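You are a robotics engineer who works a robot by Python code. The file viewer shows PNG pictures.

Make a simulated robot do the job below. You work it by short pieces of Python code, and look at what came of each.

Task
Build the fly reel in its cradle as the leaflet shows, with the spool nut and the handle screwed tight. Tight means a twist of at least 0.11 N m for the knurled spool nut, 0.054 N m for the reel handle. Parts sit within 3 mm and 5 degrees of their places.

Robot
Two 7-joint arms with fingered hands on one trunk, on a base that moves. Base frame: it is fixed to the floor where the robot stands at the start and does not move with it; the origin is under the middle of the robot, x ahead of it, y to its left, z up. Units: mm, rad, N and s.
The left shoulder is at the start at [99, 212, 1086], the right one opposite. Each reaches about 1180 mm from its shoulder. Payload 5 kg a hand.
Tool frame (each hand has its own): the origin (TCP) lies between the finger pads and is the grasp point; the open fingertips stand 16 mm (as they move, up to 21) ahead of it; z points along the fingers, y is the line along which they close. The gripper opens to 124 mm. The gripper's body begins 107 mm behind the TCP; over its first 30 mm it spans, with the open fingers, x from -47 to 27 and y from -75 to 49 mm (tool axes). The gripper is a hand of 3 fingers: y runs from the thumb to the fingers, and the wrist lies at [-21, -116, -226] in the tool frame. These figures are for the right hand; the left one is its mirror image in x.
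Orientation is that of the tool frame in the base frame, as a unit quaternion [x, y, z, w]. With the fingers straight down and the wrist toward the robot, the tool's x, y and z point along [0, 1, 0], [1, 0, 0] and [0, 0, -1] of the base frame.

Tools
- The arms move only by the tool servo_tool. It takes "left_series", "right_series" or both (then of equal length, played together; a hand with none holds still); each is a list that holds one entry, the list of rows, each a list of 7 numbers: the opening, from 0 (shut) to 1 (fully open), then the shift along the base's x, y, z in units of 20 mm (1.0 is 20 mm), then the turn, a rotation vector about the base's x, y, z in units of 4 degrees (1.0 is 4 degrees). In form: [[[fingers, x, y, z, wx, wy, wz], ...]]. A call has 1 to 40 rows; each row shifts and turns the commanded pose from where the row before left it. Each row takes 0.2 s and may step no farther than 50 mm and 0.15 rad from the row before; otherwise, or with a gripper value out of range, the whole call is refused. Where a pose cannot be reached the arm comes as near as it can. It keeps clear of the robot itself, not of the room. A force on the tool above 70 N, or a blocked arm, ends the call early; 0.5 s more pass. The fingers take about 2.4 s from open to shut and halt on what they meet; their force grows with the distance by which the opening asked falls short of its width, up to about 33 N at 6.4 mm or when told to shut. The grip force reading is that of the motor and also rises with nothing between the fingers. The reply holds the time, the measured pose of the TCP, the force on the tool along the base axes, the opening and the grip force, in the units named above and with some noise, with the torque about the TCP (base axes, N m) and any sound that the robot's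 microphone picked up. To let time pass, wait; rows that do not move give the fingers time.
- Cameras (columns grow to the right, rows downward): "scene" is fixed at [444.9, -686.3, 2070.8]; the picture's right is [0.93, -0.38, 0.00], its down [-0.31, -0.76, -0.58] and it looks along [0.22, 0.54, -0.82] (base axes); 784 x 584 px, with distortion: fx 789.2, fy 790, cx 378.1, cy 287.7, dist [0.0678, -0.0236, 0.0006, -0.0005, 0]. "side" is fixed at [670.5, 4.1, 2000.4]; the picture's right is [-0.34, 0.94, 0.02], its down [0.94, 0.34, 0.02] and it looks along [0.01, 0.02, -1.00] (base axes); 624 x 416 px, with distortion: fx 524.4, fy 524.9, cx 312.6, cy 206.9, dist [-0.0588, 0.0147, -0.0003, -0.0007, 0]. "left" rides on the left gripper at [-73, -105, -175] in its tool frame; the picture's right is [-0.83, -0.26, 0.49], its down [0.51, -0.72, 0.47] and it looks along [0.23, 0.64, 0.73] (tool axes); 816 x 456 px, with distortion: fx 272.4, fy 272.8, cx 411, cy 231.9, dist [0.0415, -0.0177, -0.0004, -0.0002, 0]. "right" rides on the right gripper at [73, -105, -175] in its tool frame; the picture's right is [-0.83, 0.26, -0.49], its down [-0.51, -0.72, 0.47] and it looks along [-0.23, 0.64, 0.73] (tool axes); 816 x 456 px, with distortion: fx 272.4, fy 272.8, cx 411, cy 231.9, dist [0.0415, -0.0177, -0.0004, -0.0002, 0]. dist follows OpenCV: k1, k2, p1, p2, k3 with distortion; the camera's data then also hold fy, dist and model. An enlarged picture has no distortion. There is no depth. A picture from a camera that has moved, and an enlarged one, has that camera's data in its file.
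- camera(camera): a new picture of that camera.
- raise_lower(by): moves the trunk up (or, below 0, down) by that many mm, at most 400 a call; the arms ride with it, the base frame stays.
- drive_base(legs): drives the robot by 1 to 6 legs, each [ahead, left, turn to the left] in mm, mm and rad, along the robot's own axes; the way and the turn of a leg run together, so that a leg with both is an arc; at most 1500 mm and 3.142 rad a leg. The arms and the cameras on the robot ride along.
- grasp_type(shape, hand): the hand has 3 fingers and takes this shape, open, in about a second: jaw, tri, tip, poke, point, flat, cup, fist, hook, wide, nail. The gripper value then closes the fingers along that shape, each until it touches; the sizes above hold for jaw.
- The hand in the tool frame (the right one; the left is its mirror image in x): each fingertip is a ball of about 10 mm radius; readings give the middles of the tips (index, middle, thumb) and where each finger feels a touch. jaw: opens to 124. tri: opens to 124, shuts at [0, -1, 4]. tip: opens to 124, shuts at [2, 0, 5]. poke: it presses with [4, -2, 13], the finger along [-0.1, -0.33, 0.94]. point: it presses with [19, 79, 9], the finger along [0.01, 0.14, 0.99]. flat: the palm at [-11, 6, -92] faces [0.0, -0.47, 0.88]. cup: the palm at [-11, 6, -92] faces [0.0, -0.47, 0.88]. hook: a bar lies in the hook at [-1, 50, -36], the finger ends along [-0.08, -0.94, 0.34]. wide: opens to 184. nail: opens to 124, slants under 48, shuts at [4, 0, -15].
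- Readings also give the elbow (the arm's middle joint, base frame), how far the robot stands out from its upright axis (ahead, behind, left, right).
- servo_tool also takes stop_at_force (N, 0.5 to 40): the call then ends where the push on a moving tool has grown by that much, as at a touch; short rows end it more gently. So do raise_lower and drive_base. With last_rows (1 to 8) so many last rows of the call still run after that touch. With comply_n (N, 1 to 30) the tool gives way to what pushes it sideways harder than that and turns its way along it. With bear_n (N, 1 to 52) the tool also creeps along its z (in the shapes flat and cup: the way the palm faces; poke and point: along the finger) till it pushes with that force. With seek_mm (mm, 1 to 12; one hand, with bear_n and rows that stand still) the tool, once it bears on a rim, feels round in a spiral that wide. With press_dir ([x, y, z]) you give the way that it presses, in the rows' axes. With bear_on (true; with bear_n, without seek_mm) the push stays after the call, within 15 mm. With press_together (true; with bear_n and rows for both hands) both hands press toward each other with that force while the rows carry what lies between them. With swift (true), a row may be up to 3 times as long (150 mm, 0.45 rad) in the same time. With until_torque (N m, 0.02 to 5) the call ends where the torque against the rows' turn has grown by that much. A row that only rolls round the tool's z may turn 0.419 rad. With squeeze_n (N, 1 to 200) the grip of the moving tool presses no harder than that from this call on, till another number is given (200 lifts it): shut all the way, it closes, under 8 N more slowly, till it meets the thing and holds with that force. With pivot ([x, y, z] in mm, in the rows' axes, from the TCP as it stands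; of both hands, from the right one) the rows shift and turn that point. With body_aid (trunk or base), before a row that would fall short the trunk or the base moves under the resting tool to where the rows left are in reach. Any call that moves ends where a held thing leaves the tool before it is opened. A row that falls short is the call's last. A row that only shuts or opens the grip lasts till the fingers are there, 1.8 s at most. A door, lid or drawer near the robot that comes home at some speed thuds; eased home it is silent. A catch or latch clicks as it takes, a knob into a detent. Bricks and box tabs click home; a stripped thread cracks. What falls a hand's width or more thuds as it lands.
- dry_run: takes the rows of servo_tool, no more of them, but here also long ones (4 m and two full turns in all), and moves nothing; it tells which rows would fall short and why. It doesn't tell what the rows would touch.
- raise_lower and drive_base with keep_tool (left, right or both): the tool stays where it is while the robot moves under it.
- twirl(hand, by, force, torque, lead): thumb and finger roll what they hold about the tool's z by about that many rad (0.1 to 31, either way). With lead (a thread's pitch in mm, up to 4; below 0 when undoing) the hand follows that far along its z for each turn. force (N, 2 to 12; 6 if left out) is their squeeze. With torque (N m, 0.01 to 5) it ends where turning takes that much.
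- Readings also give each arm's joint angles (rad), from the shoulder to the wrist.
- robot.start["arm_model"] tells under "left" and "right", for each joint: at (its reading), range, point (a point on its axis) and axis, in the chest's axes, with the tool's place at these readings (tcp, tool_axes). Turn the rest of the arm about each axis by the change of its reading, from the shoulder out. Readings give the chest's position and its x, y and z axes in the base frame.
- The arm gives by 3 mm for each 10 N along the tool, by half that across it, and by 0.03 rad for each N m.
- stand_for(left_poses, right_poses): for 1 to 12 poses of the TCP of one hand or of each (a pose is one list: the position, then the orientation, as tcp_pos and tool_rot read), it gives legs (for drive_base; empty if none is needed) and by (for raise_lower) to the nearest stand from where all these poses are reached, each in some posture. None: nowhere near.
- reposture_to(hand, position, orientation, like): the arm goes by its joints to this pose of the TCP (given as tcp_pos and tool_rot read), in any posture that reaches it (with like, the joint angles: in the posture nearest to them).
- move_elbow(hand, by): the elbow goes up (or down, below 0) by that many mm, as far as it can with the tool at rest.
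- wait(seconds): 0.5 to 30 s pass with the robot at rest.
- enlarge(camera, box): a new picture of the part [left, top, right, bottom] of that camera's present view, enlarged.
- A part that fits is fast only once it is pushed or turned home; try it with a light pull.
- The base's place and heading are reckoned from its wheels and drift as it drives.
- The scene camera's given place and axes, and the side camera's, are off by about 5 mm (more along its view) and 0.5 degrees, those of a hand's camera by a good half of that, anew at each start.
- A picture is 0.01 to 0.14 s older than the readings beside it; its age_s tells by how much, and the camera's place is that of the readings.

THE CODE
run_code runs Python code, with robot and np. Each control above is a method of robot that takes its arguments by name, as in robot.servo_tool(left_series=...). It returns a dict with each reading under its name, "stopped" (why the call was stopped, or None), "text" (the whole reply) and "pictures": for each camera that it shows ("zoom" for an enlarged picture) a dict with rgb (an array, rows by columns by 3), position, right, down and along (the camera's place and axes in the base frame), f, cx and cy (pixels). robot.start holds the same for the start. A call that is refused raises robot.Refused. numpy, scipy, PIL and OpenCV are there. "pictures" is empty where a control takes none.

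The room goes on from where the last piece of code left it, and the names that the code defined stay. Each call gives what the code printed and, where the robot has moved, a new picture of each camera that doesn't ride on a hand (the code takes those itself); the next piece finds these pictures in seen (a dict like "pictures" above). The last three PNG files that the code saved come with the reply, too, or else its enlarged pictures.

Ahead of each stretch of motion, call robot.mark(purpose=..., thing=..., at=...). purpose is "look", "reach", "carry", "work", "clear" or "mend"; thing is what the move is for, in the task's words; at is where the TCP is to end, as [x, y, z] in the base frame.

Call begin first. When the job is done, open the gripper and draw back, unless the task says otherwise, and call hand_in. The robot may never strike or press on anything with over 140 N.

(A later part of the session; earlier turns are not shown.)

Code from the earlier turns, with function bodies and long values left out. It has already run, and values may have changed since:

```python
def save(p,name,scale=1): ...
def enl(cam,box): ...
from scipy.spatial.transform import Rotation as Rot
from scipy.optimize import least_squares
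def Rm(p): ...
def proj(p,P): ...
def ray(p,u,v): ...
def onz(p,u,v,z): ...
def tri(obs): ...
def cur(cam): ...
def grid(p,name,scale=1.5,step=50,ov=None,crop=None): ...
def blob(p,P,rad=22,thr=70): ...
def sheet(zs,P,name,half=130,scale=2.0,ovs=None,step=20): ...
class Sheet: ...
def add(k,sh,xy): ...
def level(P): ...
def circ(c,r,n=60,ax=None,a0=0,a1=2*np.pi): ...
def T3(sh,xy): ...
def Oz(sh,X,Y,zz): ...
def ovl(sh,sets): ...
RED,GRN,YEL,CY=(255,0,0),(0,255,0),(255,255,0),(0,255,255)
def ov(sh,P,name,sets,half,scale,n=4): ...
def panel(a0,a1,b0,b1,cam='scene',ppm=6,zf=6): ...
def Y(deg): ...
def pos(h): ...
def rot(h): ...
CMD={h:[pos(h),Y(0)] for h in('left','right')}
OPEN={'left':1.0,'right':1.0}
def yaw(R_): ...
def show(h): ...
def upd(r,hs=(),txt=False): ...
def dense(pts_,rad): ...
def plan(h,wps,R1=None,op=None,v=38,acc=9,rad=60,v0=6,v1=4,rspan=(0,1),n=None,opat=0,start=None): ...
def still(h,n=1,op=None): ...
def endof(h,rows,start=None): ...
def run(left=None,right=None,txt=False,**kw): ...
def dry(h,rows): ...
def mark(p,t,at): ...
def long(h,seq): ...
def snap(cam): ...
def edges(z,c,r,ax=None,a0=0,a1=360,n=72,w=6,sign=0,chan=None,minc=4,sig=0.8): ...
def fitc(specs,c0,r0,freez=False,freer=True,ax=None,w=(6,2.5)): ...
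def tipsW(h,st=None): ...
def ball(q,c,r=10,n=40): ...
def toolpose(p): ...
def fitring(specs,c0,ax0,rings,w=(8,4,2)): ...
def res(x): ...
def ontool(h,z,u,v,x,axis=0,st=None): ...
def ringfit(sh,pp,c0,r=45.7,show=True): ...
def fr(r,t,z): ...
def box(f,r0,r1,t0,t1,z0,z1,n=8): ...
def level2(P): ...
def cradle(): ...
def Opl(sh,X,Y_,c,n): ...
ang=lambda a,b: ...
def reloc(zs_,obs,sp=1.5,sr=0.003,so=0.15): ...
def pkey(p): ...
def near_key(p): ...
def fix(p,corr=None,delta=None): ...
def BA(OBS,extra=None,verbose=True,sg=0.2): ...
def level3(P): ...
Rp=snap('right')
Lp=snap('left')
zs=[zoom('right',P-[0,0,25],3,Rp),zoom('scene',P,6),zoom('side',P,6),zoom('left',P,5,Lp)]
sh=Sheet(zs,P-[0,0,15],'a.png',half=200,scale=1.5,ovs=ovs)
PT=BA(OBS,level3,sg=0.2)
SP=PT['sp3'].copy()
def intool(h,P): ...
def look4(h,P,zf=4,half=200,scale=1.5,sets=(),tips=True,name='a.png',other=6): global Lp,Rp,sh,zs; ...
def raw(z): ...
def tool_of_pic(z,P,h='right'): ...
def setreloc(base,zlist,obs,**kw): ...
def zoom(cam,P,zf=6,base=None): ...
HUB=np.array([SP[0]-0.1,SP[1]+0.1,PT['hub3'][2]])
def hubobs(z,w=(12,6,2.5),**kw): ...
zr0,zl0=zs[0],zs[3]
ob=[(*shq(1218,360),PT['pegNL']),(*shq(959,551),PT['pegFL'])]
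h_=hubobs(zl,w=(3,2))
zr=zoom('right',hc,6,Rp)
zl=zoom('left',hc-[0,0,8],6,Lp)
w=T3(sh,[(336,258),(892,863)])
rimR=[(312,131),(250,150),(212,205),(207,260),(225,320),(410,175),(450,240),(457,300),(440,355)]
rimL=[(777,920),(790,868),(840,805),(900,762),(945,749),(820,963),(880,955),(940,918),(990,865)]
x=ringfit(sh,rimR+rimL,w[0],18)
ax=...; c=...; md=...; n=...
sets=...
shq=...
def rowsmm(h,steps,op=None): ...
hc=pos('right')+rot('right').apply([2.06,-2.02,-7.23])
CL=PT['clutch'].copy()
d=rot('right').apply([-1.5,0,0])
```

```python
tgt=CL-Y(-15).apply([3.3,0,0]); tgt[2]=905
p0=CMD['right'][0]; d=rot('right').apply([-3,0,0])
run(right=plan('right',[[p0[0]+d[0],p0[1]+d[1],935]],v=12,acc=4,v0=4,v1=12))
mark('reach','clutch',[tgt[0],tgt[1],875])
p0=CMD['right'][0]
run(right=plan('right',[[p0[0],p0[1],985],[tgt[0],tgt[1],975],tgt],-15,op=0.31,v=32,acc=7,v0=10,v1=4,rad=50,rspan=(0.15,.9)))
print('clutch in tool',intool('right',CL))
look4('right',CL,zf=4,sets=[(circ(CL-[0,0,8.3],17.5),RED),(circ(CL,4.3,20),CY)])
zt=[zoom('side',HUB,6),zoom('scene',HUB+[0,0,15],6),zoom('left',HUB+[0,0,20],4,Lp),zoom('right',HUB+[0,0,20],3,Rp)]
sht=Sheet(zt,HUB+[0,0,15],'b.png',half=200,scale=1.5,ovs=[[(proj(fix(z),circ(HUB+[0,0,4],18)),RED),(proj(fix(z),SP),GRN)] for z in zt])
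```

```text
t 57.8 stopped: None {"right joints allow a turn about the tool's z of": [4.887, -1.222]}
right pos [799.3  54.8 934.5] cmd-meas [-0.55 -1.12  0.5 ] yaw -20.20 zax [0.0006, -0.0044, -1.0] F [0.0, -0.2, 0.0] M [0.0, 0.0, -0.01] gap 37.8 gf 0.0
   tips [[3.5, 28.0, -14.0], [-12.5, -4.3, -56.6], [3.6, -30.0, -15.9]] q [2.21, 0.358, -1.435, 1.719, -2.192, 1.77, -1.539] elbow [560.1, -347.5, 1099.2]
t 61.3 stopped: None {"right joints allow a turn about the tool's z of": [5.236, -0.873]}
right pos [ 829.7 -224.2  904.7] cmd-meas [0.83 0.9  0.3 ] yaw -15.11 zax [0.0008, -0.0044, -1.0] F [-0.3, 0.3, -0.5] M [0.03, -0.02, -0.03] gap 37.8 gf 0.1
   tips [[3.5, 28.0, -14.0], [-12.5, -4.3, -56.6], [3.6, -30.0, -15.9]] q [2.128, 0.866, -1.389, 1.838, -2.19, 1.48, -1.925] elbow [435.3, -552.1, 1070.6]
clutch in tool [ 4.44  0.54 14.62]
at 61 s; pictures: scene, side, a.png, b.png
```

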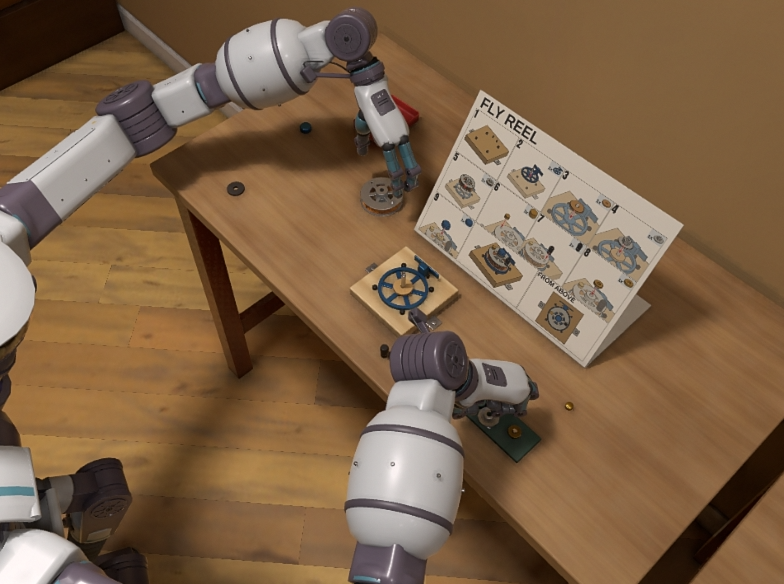

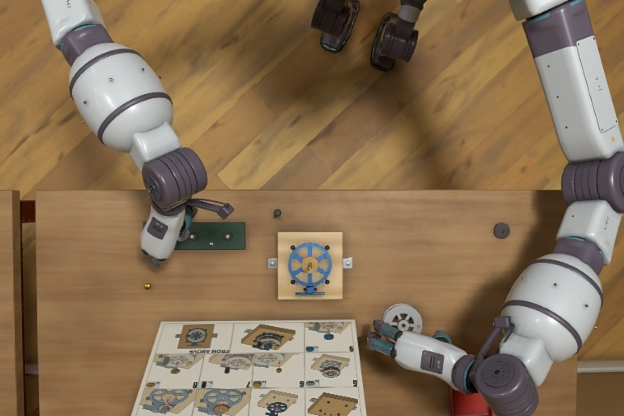

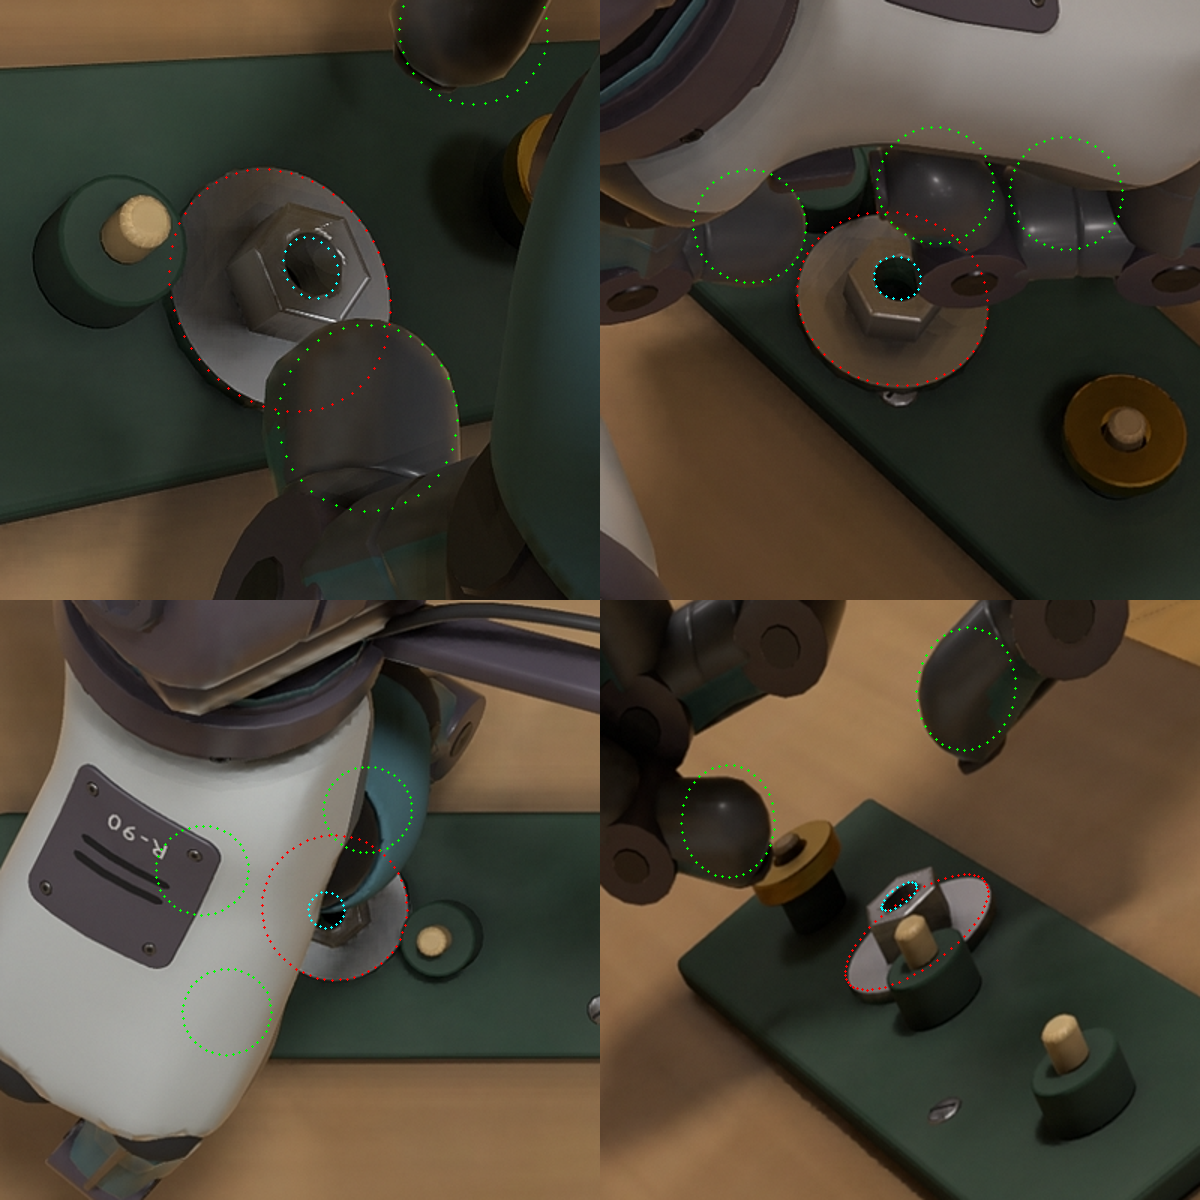

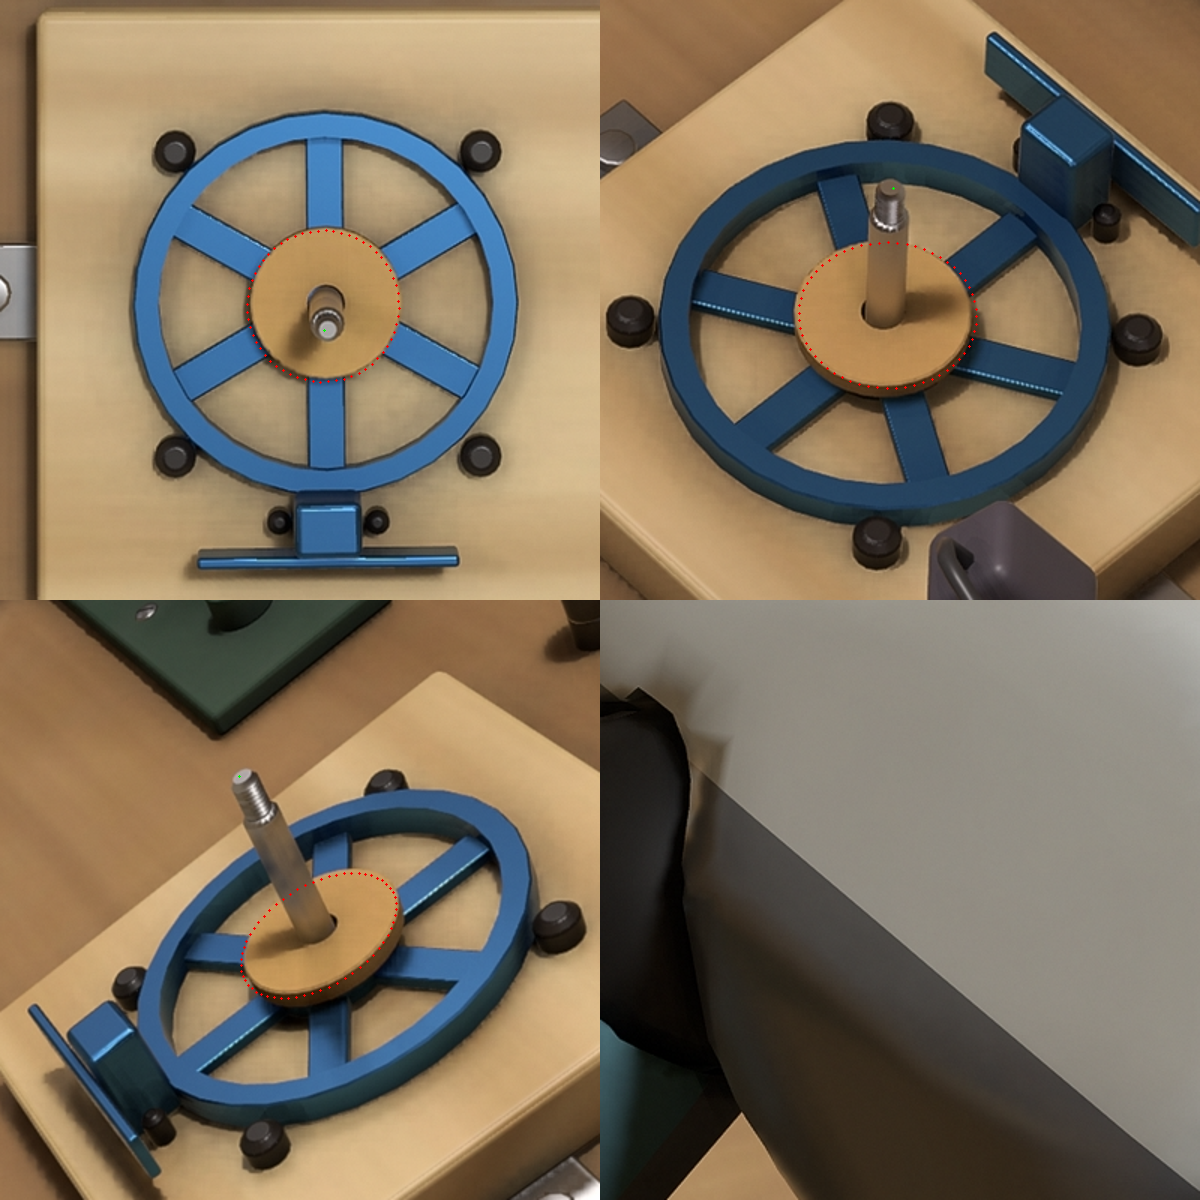

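```python
w=T3(sht,[(328,329),(889,188),(241,776)]); print(w); SP=np.array([w[0][0],w[0][1],944.7]); HUB=np.array([SP[0]-.1,SP[1]+.1,HUB[2]])
d=rot('right').apply([1.2,1.1,0]); p0=CMD['right'][0]; tgt=p0+d; tgt[2]=878.3
run(right=plan('right',[tgt+[0,0,12],tgt],v=9,acc=3,v0=4,v1=2,rad=6))
print('clutch in tool',intool('right',CL))
assert np.abs(intool('right',CL)[:2]-[3.2,-0.6]).max()<1.6
run(right=still('right',5),bear_n=3)
run(right=still('right',6,0.0),bear_n=3,squeeze_n=5)
print('clutch in tool',intool('right',CL))
look4('right',CL,zf=4,sets=[(circ(CL-[0,0,8.3],17.5),RED),(circ(CL,4.3,20),CY)],tips=False)
```

```text
(array([799.89,  61.1 , 944.91]), array([0.1 , 0.23, 0.32]))
t 63.0 stopped: None {"right joints allow a turn about the tool's z of": [5.236, -0.873]}
right pos [ 831.9 -222.3  877.3] cmd-meas [ 0.01 -0.13  1.  ] yaw -15.11 zax [0.0008, -0.0044, -1.0] F [0.5, 0.4, 0.0] M [0.01, -0.03, 0.0] gap 37.8 gf 0.1
   tips [[3.5, 28.0, -14.0], [-12.5, -4.3, -56.6], [3.6, -30.0, -15.9]] q [2.094, 0.864, -1.403, 1.836, -2.222, 1.452, -1.911] elbow [436.8, -553.8, 1060.6]
clutch in tool [  1.92  -1.04 -12.77]
t 64.3 stopped: None {'left_mean force': [-0.35, 0.31, 0.05], 'right_mean force': [0.01, -0.19, 0.59], 'right_touch': [[8.8, 23.6, -3.6], None, None], "right joints allow a turn about the tool's z of": [5.236, -0.873]}
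right pos [ 832.  -223.1  874.3] cmd-meas [0. 0. 0.] yaw -15.11 zax [0.0024, -0.0032, -1.0] F [0.1, -0.8, 2.5] M [0.04, -0.05, 0.03] gap 38.1 gf 0.0
   tips [[3.8, 29.0, -15.4], [-12.5, -4.3, -56.6], [3.6, -30.0, -15.9]] q [2.087, 0.866, -1.405, 1.836, -2.231, 1.445, -1.908] elbow [434.6, -552.0, 1056.1]
t 66.3 stopped: None {'left_mean force': [0.08, 0.02, 0.09], 'right_mean force': [0.28, -0.44, 2.99], 'right_touch': [[1.3, 16.6, -5.7], None, [-2.8, -18.4, -5.6]], "right joints allow a turn about the tool's z of": [5.236, -0.873]}
right pos [ 831.8 -223.2  874.1] cmd-meas [0. 0. 0.] yaw -15.11 zax [0.0012, -0.0016, -1.0] F [0.8, 0.0, 3.1] M [-0.01, 0.0, -0.01] gap 28.1 gf 5.5
   tips [[5.0, 23.4, -15.4], [-13.3, -4.2, -68.9], [3.2, -26.5, -17.0]] q [2.087, 0.866, -1.405, 1.836, -2.229, 1.447, -1.908] elbow [434.0, -550.6, 1057.4]
clutch in tool [  2.85  -1.18 -15.97]
at 66 s; pictures: scene, side, a.png
```

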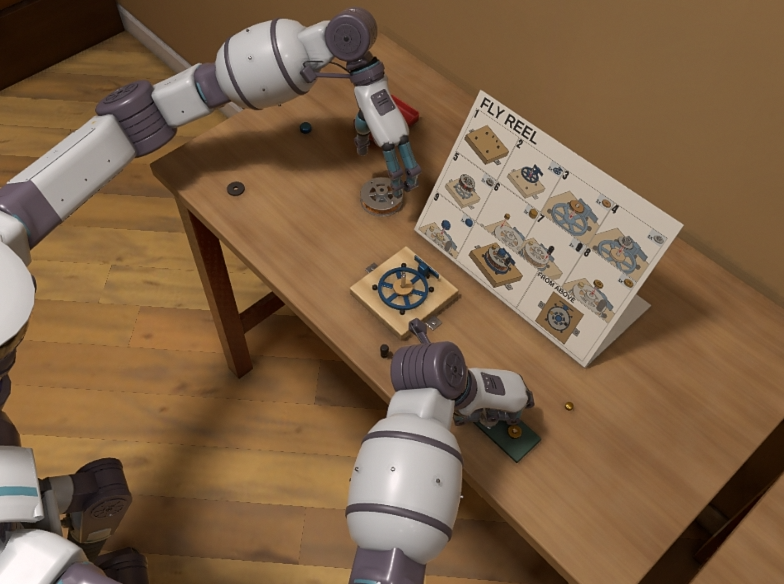

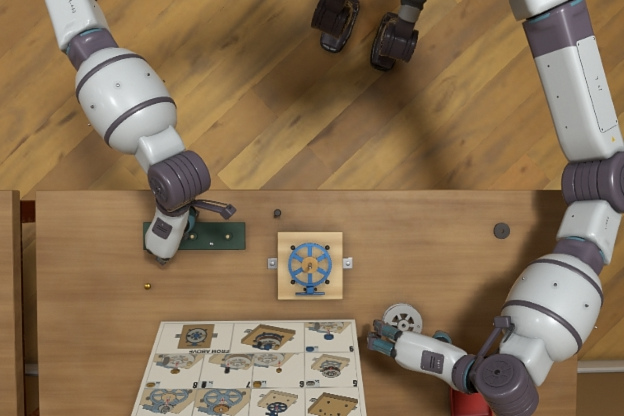

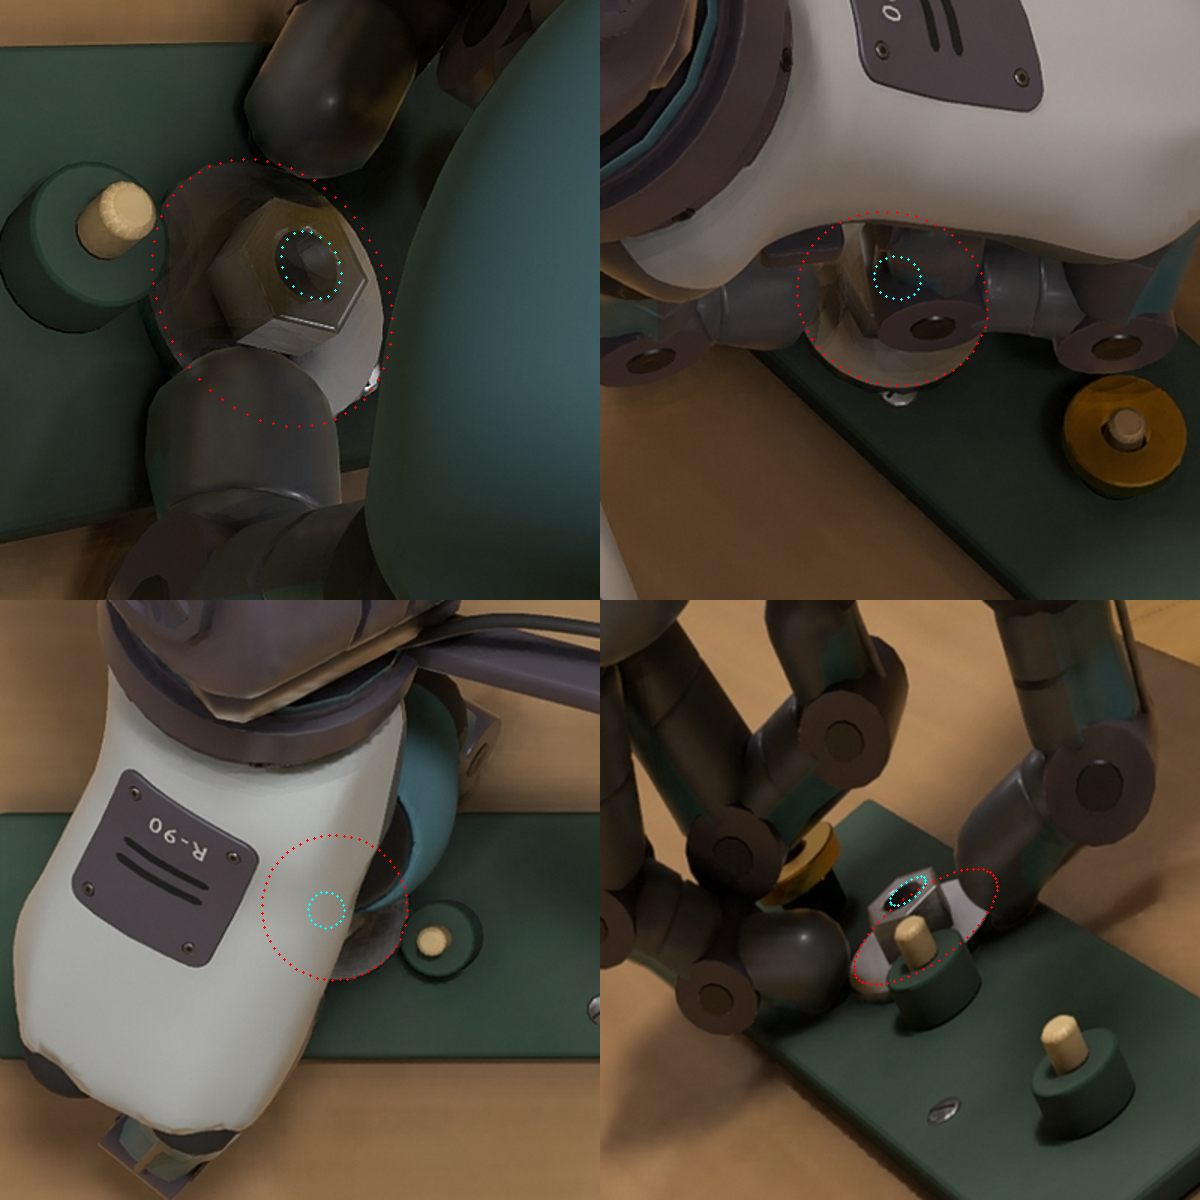

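```python
mark('carry','clutch',[SP[0],SP[1],898])
p0=CMD['right'][0]; d=rot('right').apply([-1.5,0,0])
run(right=plan('right',[p0+d+[0,0,4],p0+d+[0,0,26]],v=8,acc=3,v0=3,v1=7,rad=2))
hc=pos('right')+rot('right').apply([3.3,-1.4,-16])
look4('right',hc,zf=4,sets=[(circ(hc-[0,0,8.3],17.5),RED),(circ(hc,4.3,20),CY)],tips=False)
```

```text
t 67.7 stopped: None {'right_touch': [[-0.9, 15.8, -6.3], None, [-3.2, -18.6, -6.4]], "right joints allow a turn about the tool's z of": [5.236, -0.873]}
right pos [ 830.7 -223.6  897.8] cmd-meas [ 0.71 -1.05  2.3 ] yaw -15.11 zax [0.0012, -0.0016, -1.0] F [-0.5, 0.1, -0.3] M [-0.01, 0.04, 0.0] gap 27.3 gf 4.5
   tips [[4.7, 22.5, -13.7], [-13.3, -4.2, -68.9], [3.2, -26.5, -17.0]] q [2.114, 0.866, -1.386, 1.836, -2.201, 1.473, -1.925] elbow [434.2, -552.9, 1068.8]
at 68 s; pictures: scene, side, a.png
```

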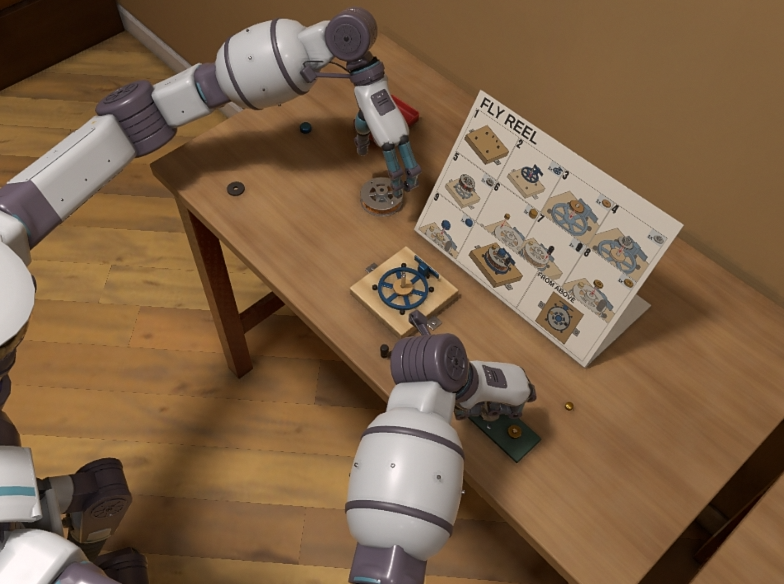

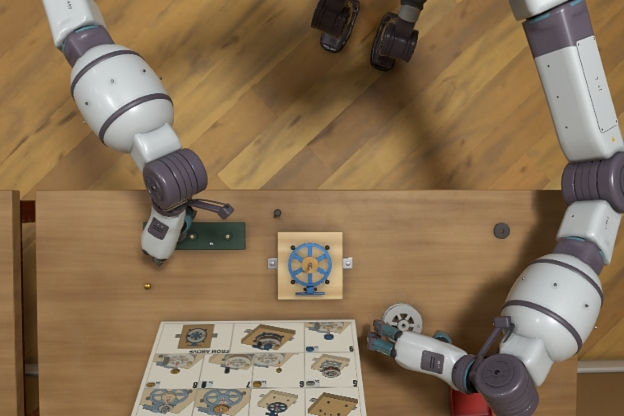

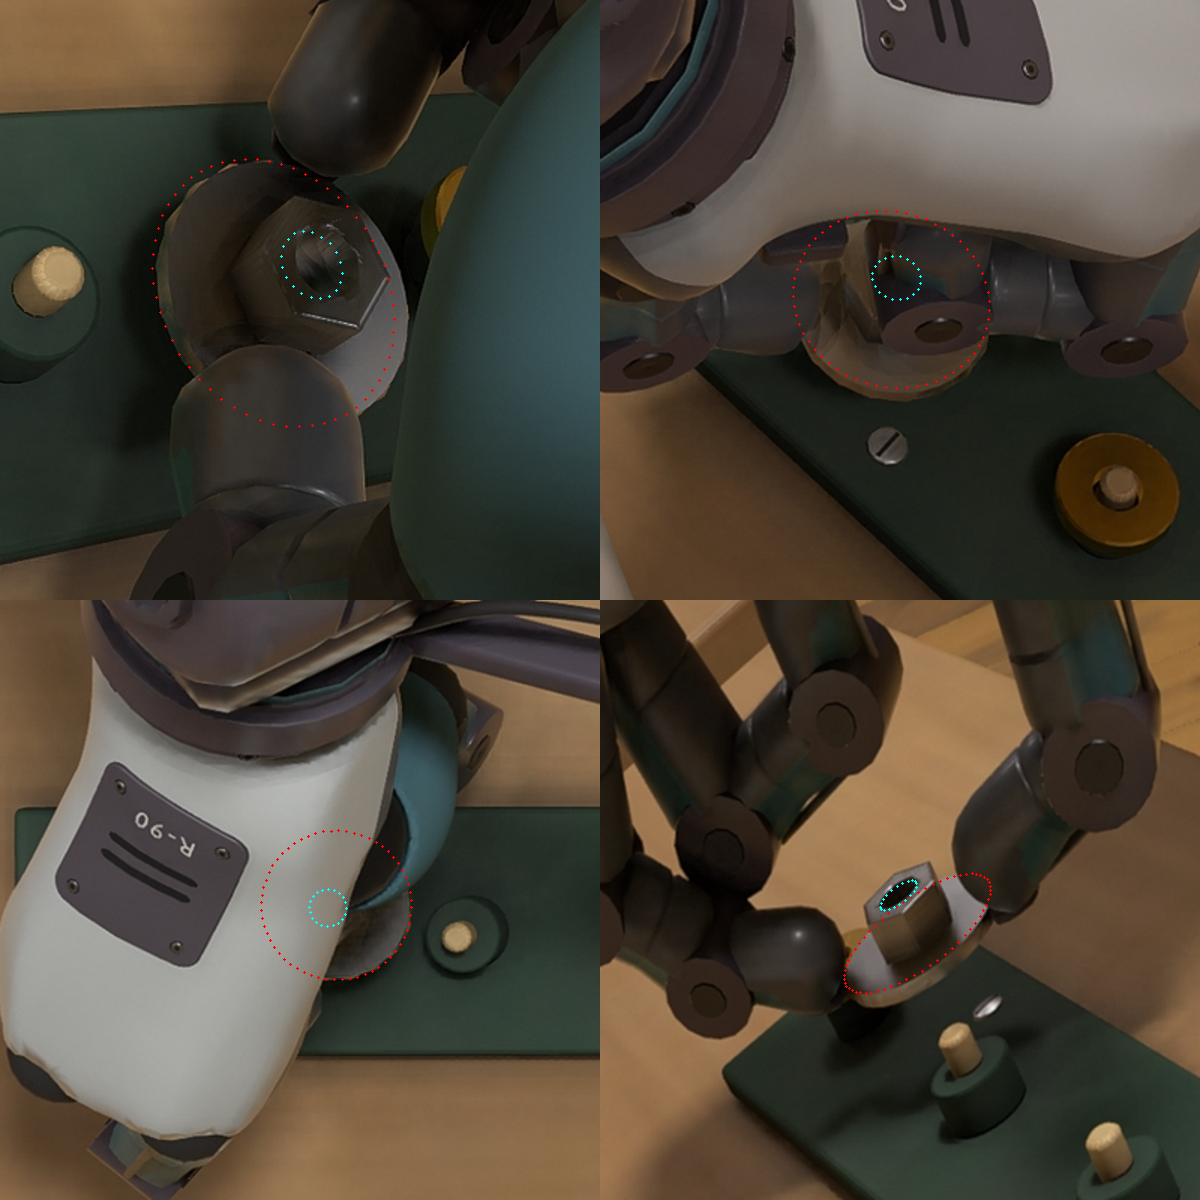

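```python
WO=np.array([1.6,-1.5,-16.])
tgt=SP-Y(-22.5).apply(WO); tgt[2]=948.5; tgt[:2]+=[-0.5,-0.3]
p0=CMD['right'][0]
run(right=plan('right',[[p0[0],p0[1]+8,980],[tgt[0],tgt[1]-3,985],tgt],-22.5,v=28,acc=6,v0=6,v1=3,rad=45,rspan=(0.1,0.92)))
hc=pos('right')+rot('right').apply(WO)
Lp=snap('left'); Rp=snap('right')
def pegsP(): return np.array([PT[k] for k in ['pegNL','pegNR','pegFL','pegFR','pinL','pinR']])
zl=zoom('left',HUB+[0,0,25],3.5,Lp); zr=zoom('right',HUB+[0,0,25],3,Rp)
shq=Sheet([zr,zl],HUB+[0,0,20],'a.png',half=220,scale=1.5,ovs=[[(proj(fix(z),pegsP()),GRN)] for z in(zr,zl)])
zr2=zoom('right',hc-[0,0,10],6,Rp); zl2=zoom('left',hc-[0,0,15],6,Lp)
sh=Sheet([zr2,zl2],[hc-[0,0,10],hc-[0,0,15]],'b.png',half=220,scale=1.5)
```

```text
t 71.7 stopped: None {'right_touch': [[-1.0, 16.7, -6.2], None, [-1.7, -18.1, -6.1]], "right joints allow a turn about the tool's z of": [4.712, -1.222]}
right pos [800.6  59.8 945.3] cmd-meas [-0.44 -1.05  3.2 ] yaw -22.59 zax [0.0, 0.0, -1.0] F [0.1, 0.0, -0.6] M [-0.06, -0.04, -0.03] gap 27.8 gf 4.5
   tips [[4.7, 22.5, -13.7], [-13.3, -4.2, -68.9], [3.2, -26.5, -17.0]] q [2.269, 0.34, -1.477, 1.698, -2.14, 1.772, -1.485] elbow [558.6, -336.3, 1120.5]
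at 72 s; pictures: scene, side, a.png, b.png
```

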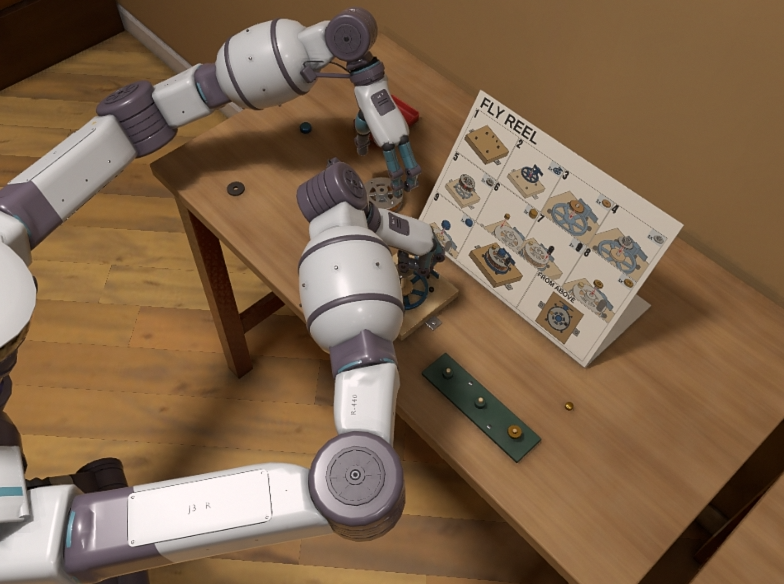

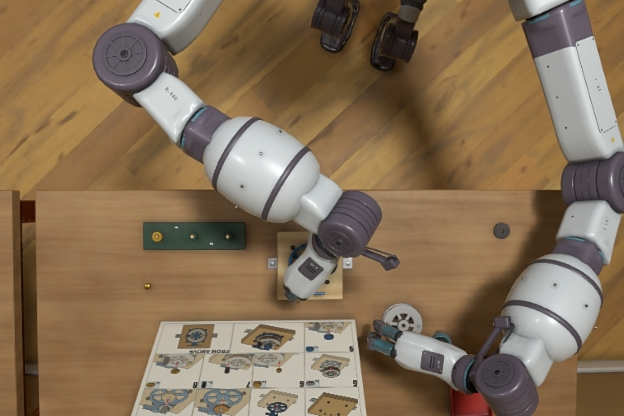

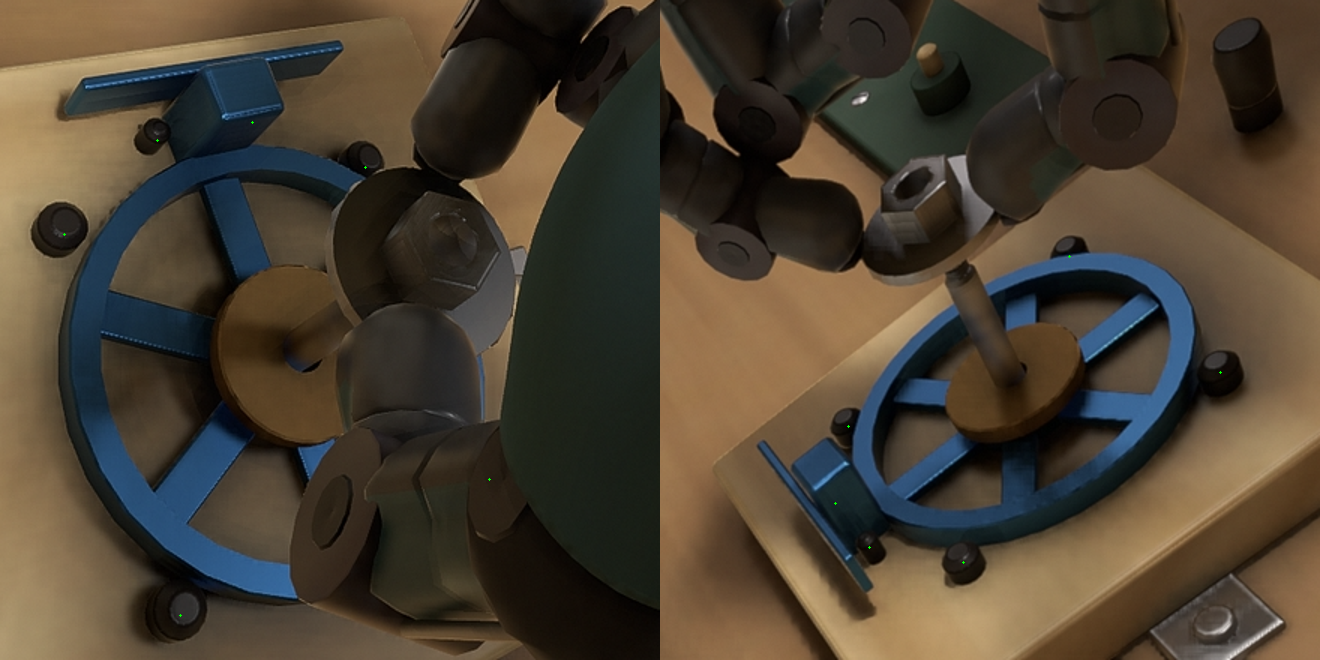

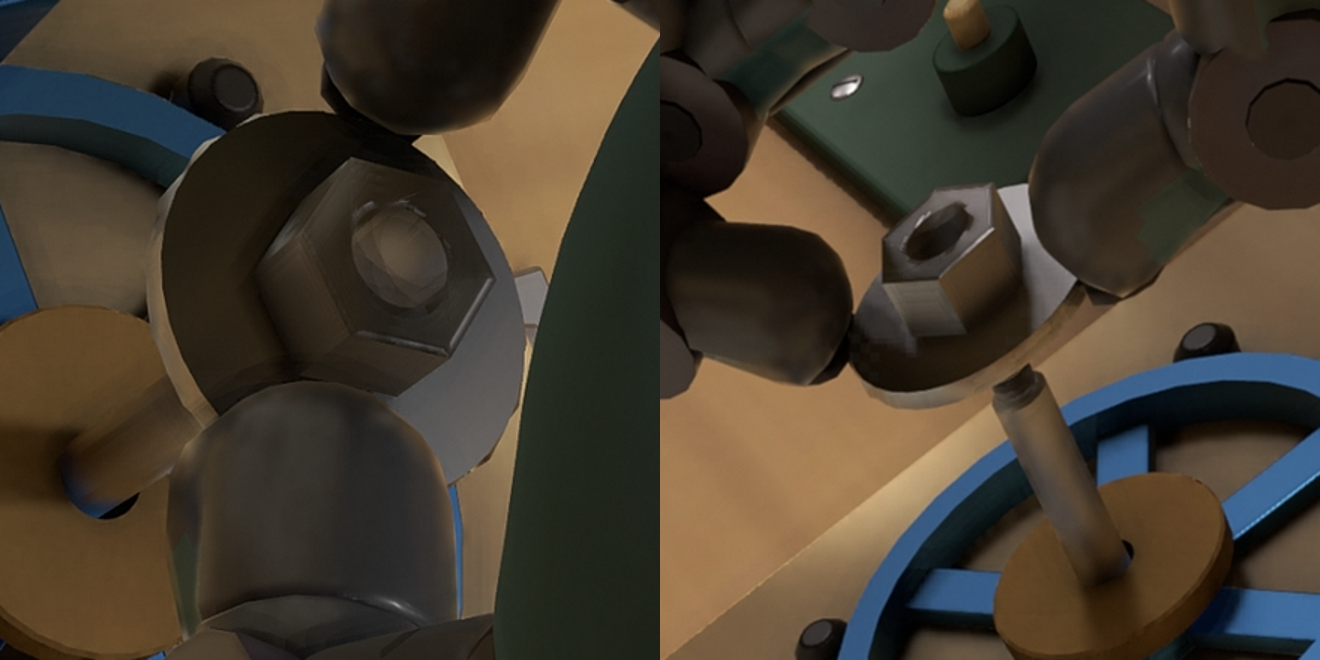

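```python
setreloc(Rp,[zr,zr2],[(*shq(60,229),PT['pegFL']),(*shq(176,610),PT['pegNL']),(*shq(152,136),PT['pinL'])])
setreloc(Lp,[zl,zl2],[(*shq(1220,373),PT['pegNL']),(*shq(964,563),PT['pegFL'])])
def posefit(obs,c0,yaw0):
    def T(x): return Rot.from_rotvec([x[3],x[4],0])*Rot.from_rotvec([0,0,x[5]])
    def res(x):
        out=[]
        for (z,u,v),m in obs:
            q=fix(z); P=x[:3]+T(x).apply(m); out+=list((proj(q,P)-[u,v])*((P-q['position'])@q['along'])/q['f'])
        return out
    s=least_squares(res,[*c0,0,0,np.radians(yaw0)],loss='soft_l1',f_scale=.3); x=s.x
    print('c',x[:3],'ax',T(x).apply([0,0,1]).round(3).tolist(),'yaw',np.degrees(x[5]).round(2),'rms',np.sqrt(np.mean(s.fun**2)).round(2)); return x[:3],T(x)
def V(a,r,z): return np.array([r*np.cos(np.radians(a)),r*np.sin(np.radians(a)),z])
ob=[(sh(*p),V(a,8.9,-0.2)) for p,a in[((353,159),0),((448,182),-60),((494,279),-120),((449,352),180),((354,334),120),((308,238),60),((885,279),0),((884,238),-60),((936,187),-120),((994,185),180),((998,228),120),((940,277),60)]]
ob+=[(sh(*p),V(a,9.2,-8.3)) for p,a in[((257,268),60),((306,372),120),((400,396),180),((917,338),0),((966,331),60),((1021,282),120)]]+[(sh(400,256),np.zeros(3)),(sh(938,230),np.zeros(3))]
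c,Tm=posefit(ob,hc,20); ax=Tm.apply([0,0,1])
print('bore bottom - spindle top',c-11.2*ax-SP,'top',c-SP,'in tool',intool('right',c))
sets=[(circ(c-8.3*ax,17.5,ax=ax),RED),(circ(c,4.3,20,ax=ax),CY),(circ(c-11.2*ax,17.5,ax=ax),YEL),(np.linspace(SP,HUB,20),GRN),(circ(SP-[0,0,10],4,16),GRN),(circ(HUB+[0,0,4],4,16),GRN)]
sh=Sheet([zr2,zl2],[hc-[0,0,10],hc-[0,0,15]],'b.png',half=220,scale=1.5,ovs=[[(proj(fix(z),s),col) for s,col in sets] for z in(zr2,zl2)])
```

```text
reloc [-0.02 -0.03 -0.03] [-0.97 -0.88  0.28] [-0.1   0.08 -0.01 -0.02  0.12 -0.05]
reloc [ 0.02 -0.06 -0.07] [-2.01  0.36  0.36] [ 0.07  0.02 -0.05 -0.03]
c [800.28  61.55 961.75] ax [0.001, 0.041, 0.999] yaw 23.78 rms 0.31
bore bottom - spindle top [ 0.38 -0.01  5.86] top [ 0.4   0.45 17.05] in tool [  1.49  -0.96 -16.45]
at 72 s; pictures: b.png
```

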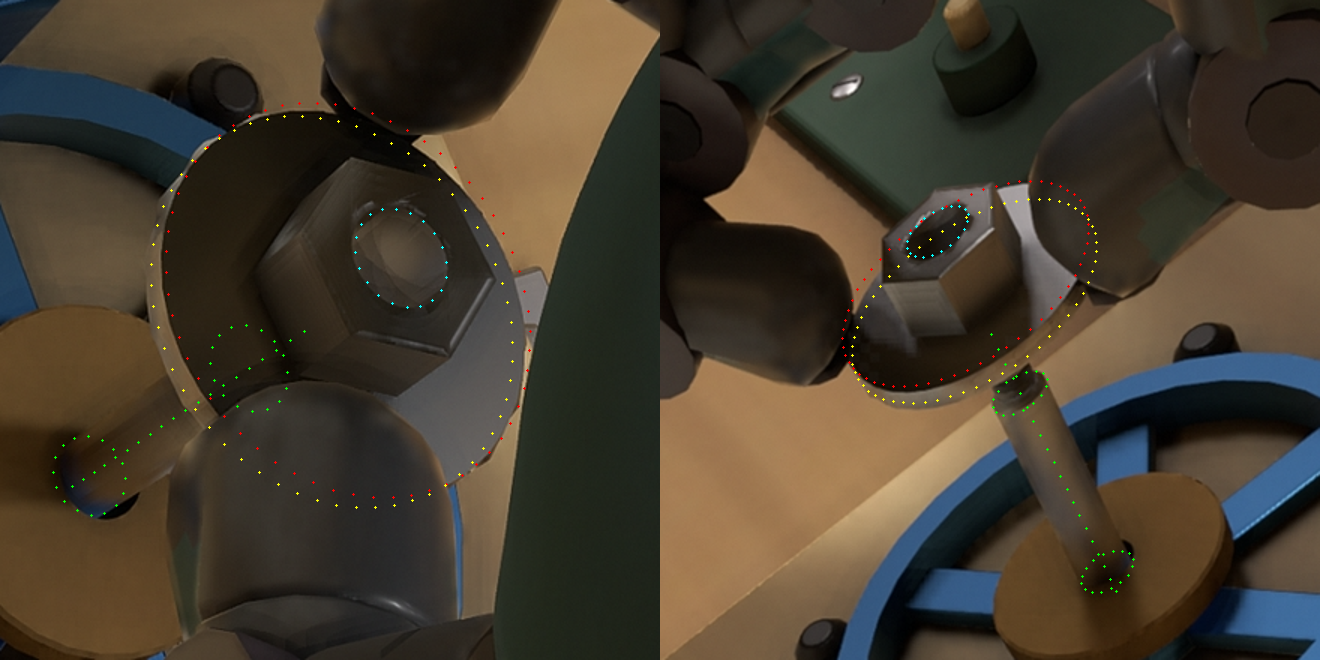

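```python
run(right=rowsmm('right',[(-0.2,0,-2,0,0,-2),(-0.1,0,-2,0,0,-1.8)]+[(0,0,-3)]*5+[(0,0,-5)]*5+[(0,0,-3),(0,0,-2),(0,0,-1.5),(0,0,-1)]),stop_at_force=2.5)
hc=pos('right')+rot('right').apply([1.49,-0.96,-16.45]); print(hc)
look4('right',HUB+[0,0,22],zf=3,other=4,sets=[(circ(HUB+[0,0,7],17.5),RED),(circ(SP,2,12),GRN)],tips=False)
```

```text
t 75.5 stopped: stopped in row 16 (right hand): the force on the tool changed by as much as was asked; the commanded pose now lies on the row's line, as far along as the tool got {'right_touch': [[-1.9, 17.2, -7.1], None, [-1.7, -17.7, -5.8]], "right joints allow a turn about the tool's z of": [4.887, -1.396], 'stopped in row 16 (right hand)': "the force on the tool changed by as much as was asked; the commanded pose now lies on the row's line, as far along as the tool got"}
right pos [799.6  59.2 898.6] cmd-meas [0. 0. 0.] yaw -26.40 zax [0.0011, -0.0017, -1.0] F [0.3, -0.8, -0.2] M [0.01, -0.04, -0.02] gap 28.2 gf 4.6
   tips [[4.8, 23.4, -15.2], [-13.3, -4.2, -68.9], [3.2, -26.5, -17.0]] q [2.258, 0.332, -1.566, 1.698, -2.145, 1.738, -1.374] elbow [563.0, -333.2, 1116.6]
[799.39  60.99 915.05]
at 75 s; pictures: scene, side, a.png
```

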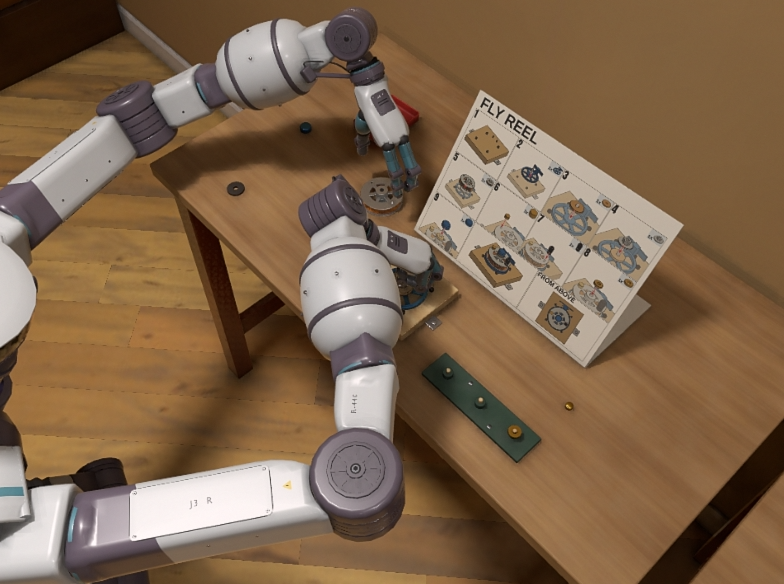

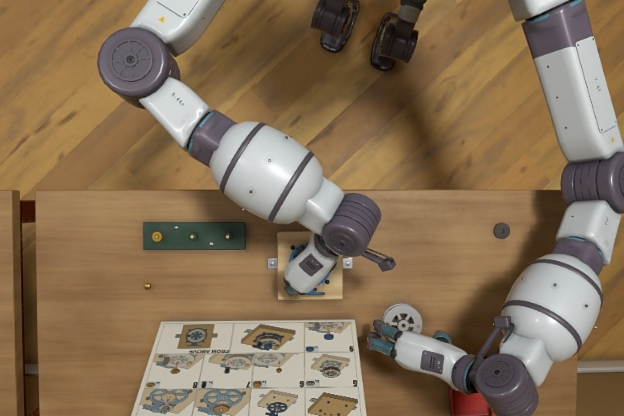

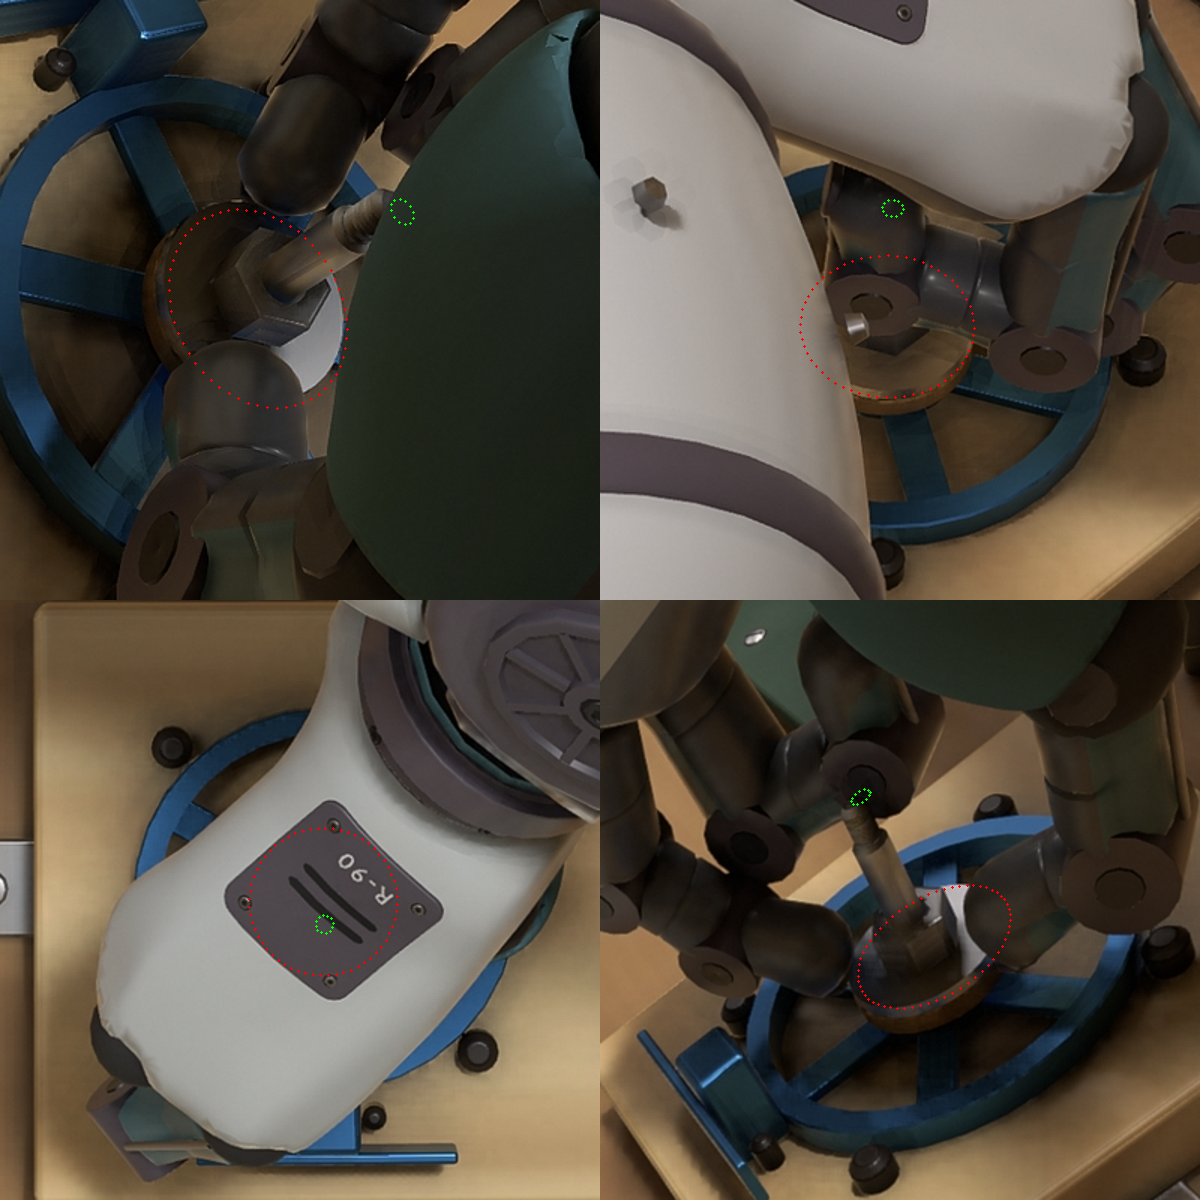

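```python
CW=PT['cw'].copy(); tgt=CW-Y(0).apply([3.5,-0.7,0]); tgt[2]=905
mark('clear','clutch',tgt)
d=rot('right').apply([-3.0,0,0])
run(right=rowsmm('right',[(0,0,0),(0,0,0),(d[0]/2,d[1]/2,0.5),(d[0]/2,d[1]/2,2),(d[0]/4,d[1]/4,5),(d[0]/4,d[1]/4,9),(0,0,12),(0,0,12)],op=0.31))
p0=CMD['right'][0]
run(right=plan('right',[[p0[0],p0[1],992],[860,-150,985],[tgt[0],tgt[1],965],tgt],0,op=0.18,v=36,acc=7,v0=12,v1=4,rad=70,rspan=(0.15,.9),opat=0.2))
Lp=snap('left'); Rp=snap('right')
zt=[zoom('side',HUB,6),zoom('scene',HUB+[0,0,15],6),zoom('left',HUB+[0,0,20],4,Lp),zoom('right',CW,4,Rp)]
sht=Sheet(zt,[HUB+[0,0,15]]*3+[CW],'b.png',half=200,scale=1.5,ovs=[[(proj(fix(z),circ(HUB+[0,0,7],17.5)),RED),(proj(fix(z),SP),GRN),(proj(fix(z),circ(CW,4,12)),GRN)] for z in zt])
```

```text
t 78.1 stopped: None {"right joints allow a turn about the tool's z of": [4.712, -1.396]}
right pos [798.   55.6 938.7] cmd-meas [-0.4  -0.43  0.4 ] yaw -26.40 zax [0.0011, -0.0017, -1.0] F [-0.1, -0.2, -0.1] M [-0.01, -0.01, 0.0] gap 38.5 gf 0.0
   tips [[3.4, 29.5, -15.1], [-12.9, -4.6, -56.6], [2.4, -31.0, -16.0]] q [2.302, 0.337, -1.534, 1.696, -2.103, 1.768, -1.4] elbow [559.3, -337.7, 1133.2]
t 81.8 stopped: None {"right joints allow a turn about the tool's z of": [2.094, -0.349]}
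right pos [ 967.8 -255.   904. ] cmd-meas [-0.74  0.39  1.  ] yaw 0.16 zax [-0.0028, -0.0028, -1.0] F [-0.1, 0.5, 0.1] M [-0.01, -0.03, 0.0] gap 22.5 gf 0.0
   tips [[5.0, 21.0, -15.2], [-12.9, -4.1, -57.2], [2.9, -21.8, -15.1]] q [2.206, 0.737, -1.484, 1.368, -1.984, 1.148, -2.443] elbow [478.7, -508.1, 1089.3]
at 82 s; pictures: scene, side, b.png
```

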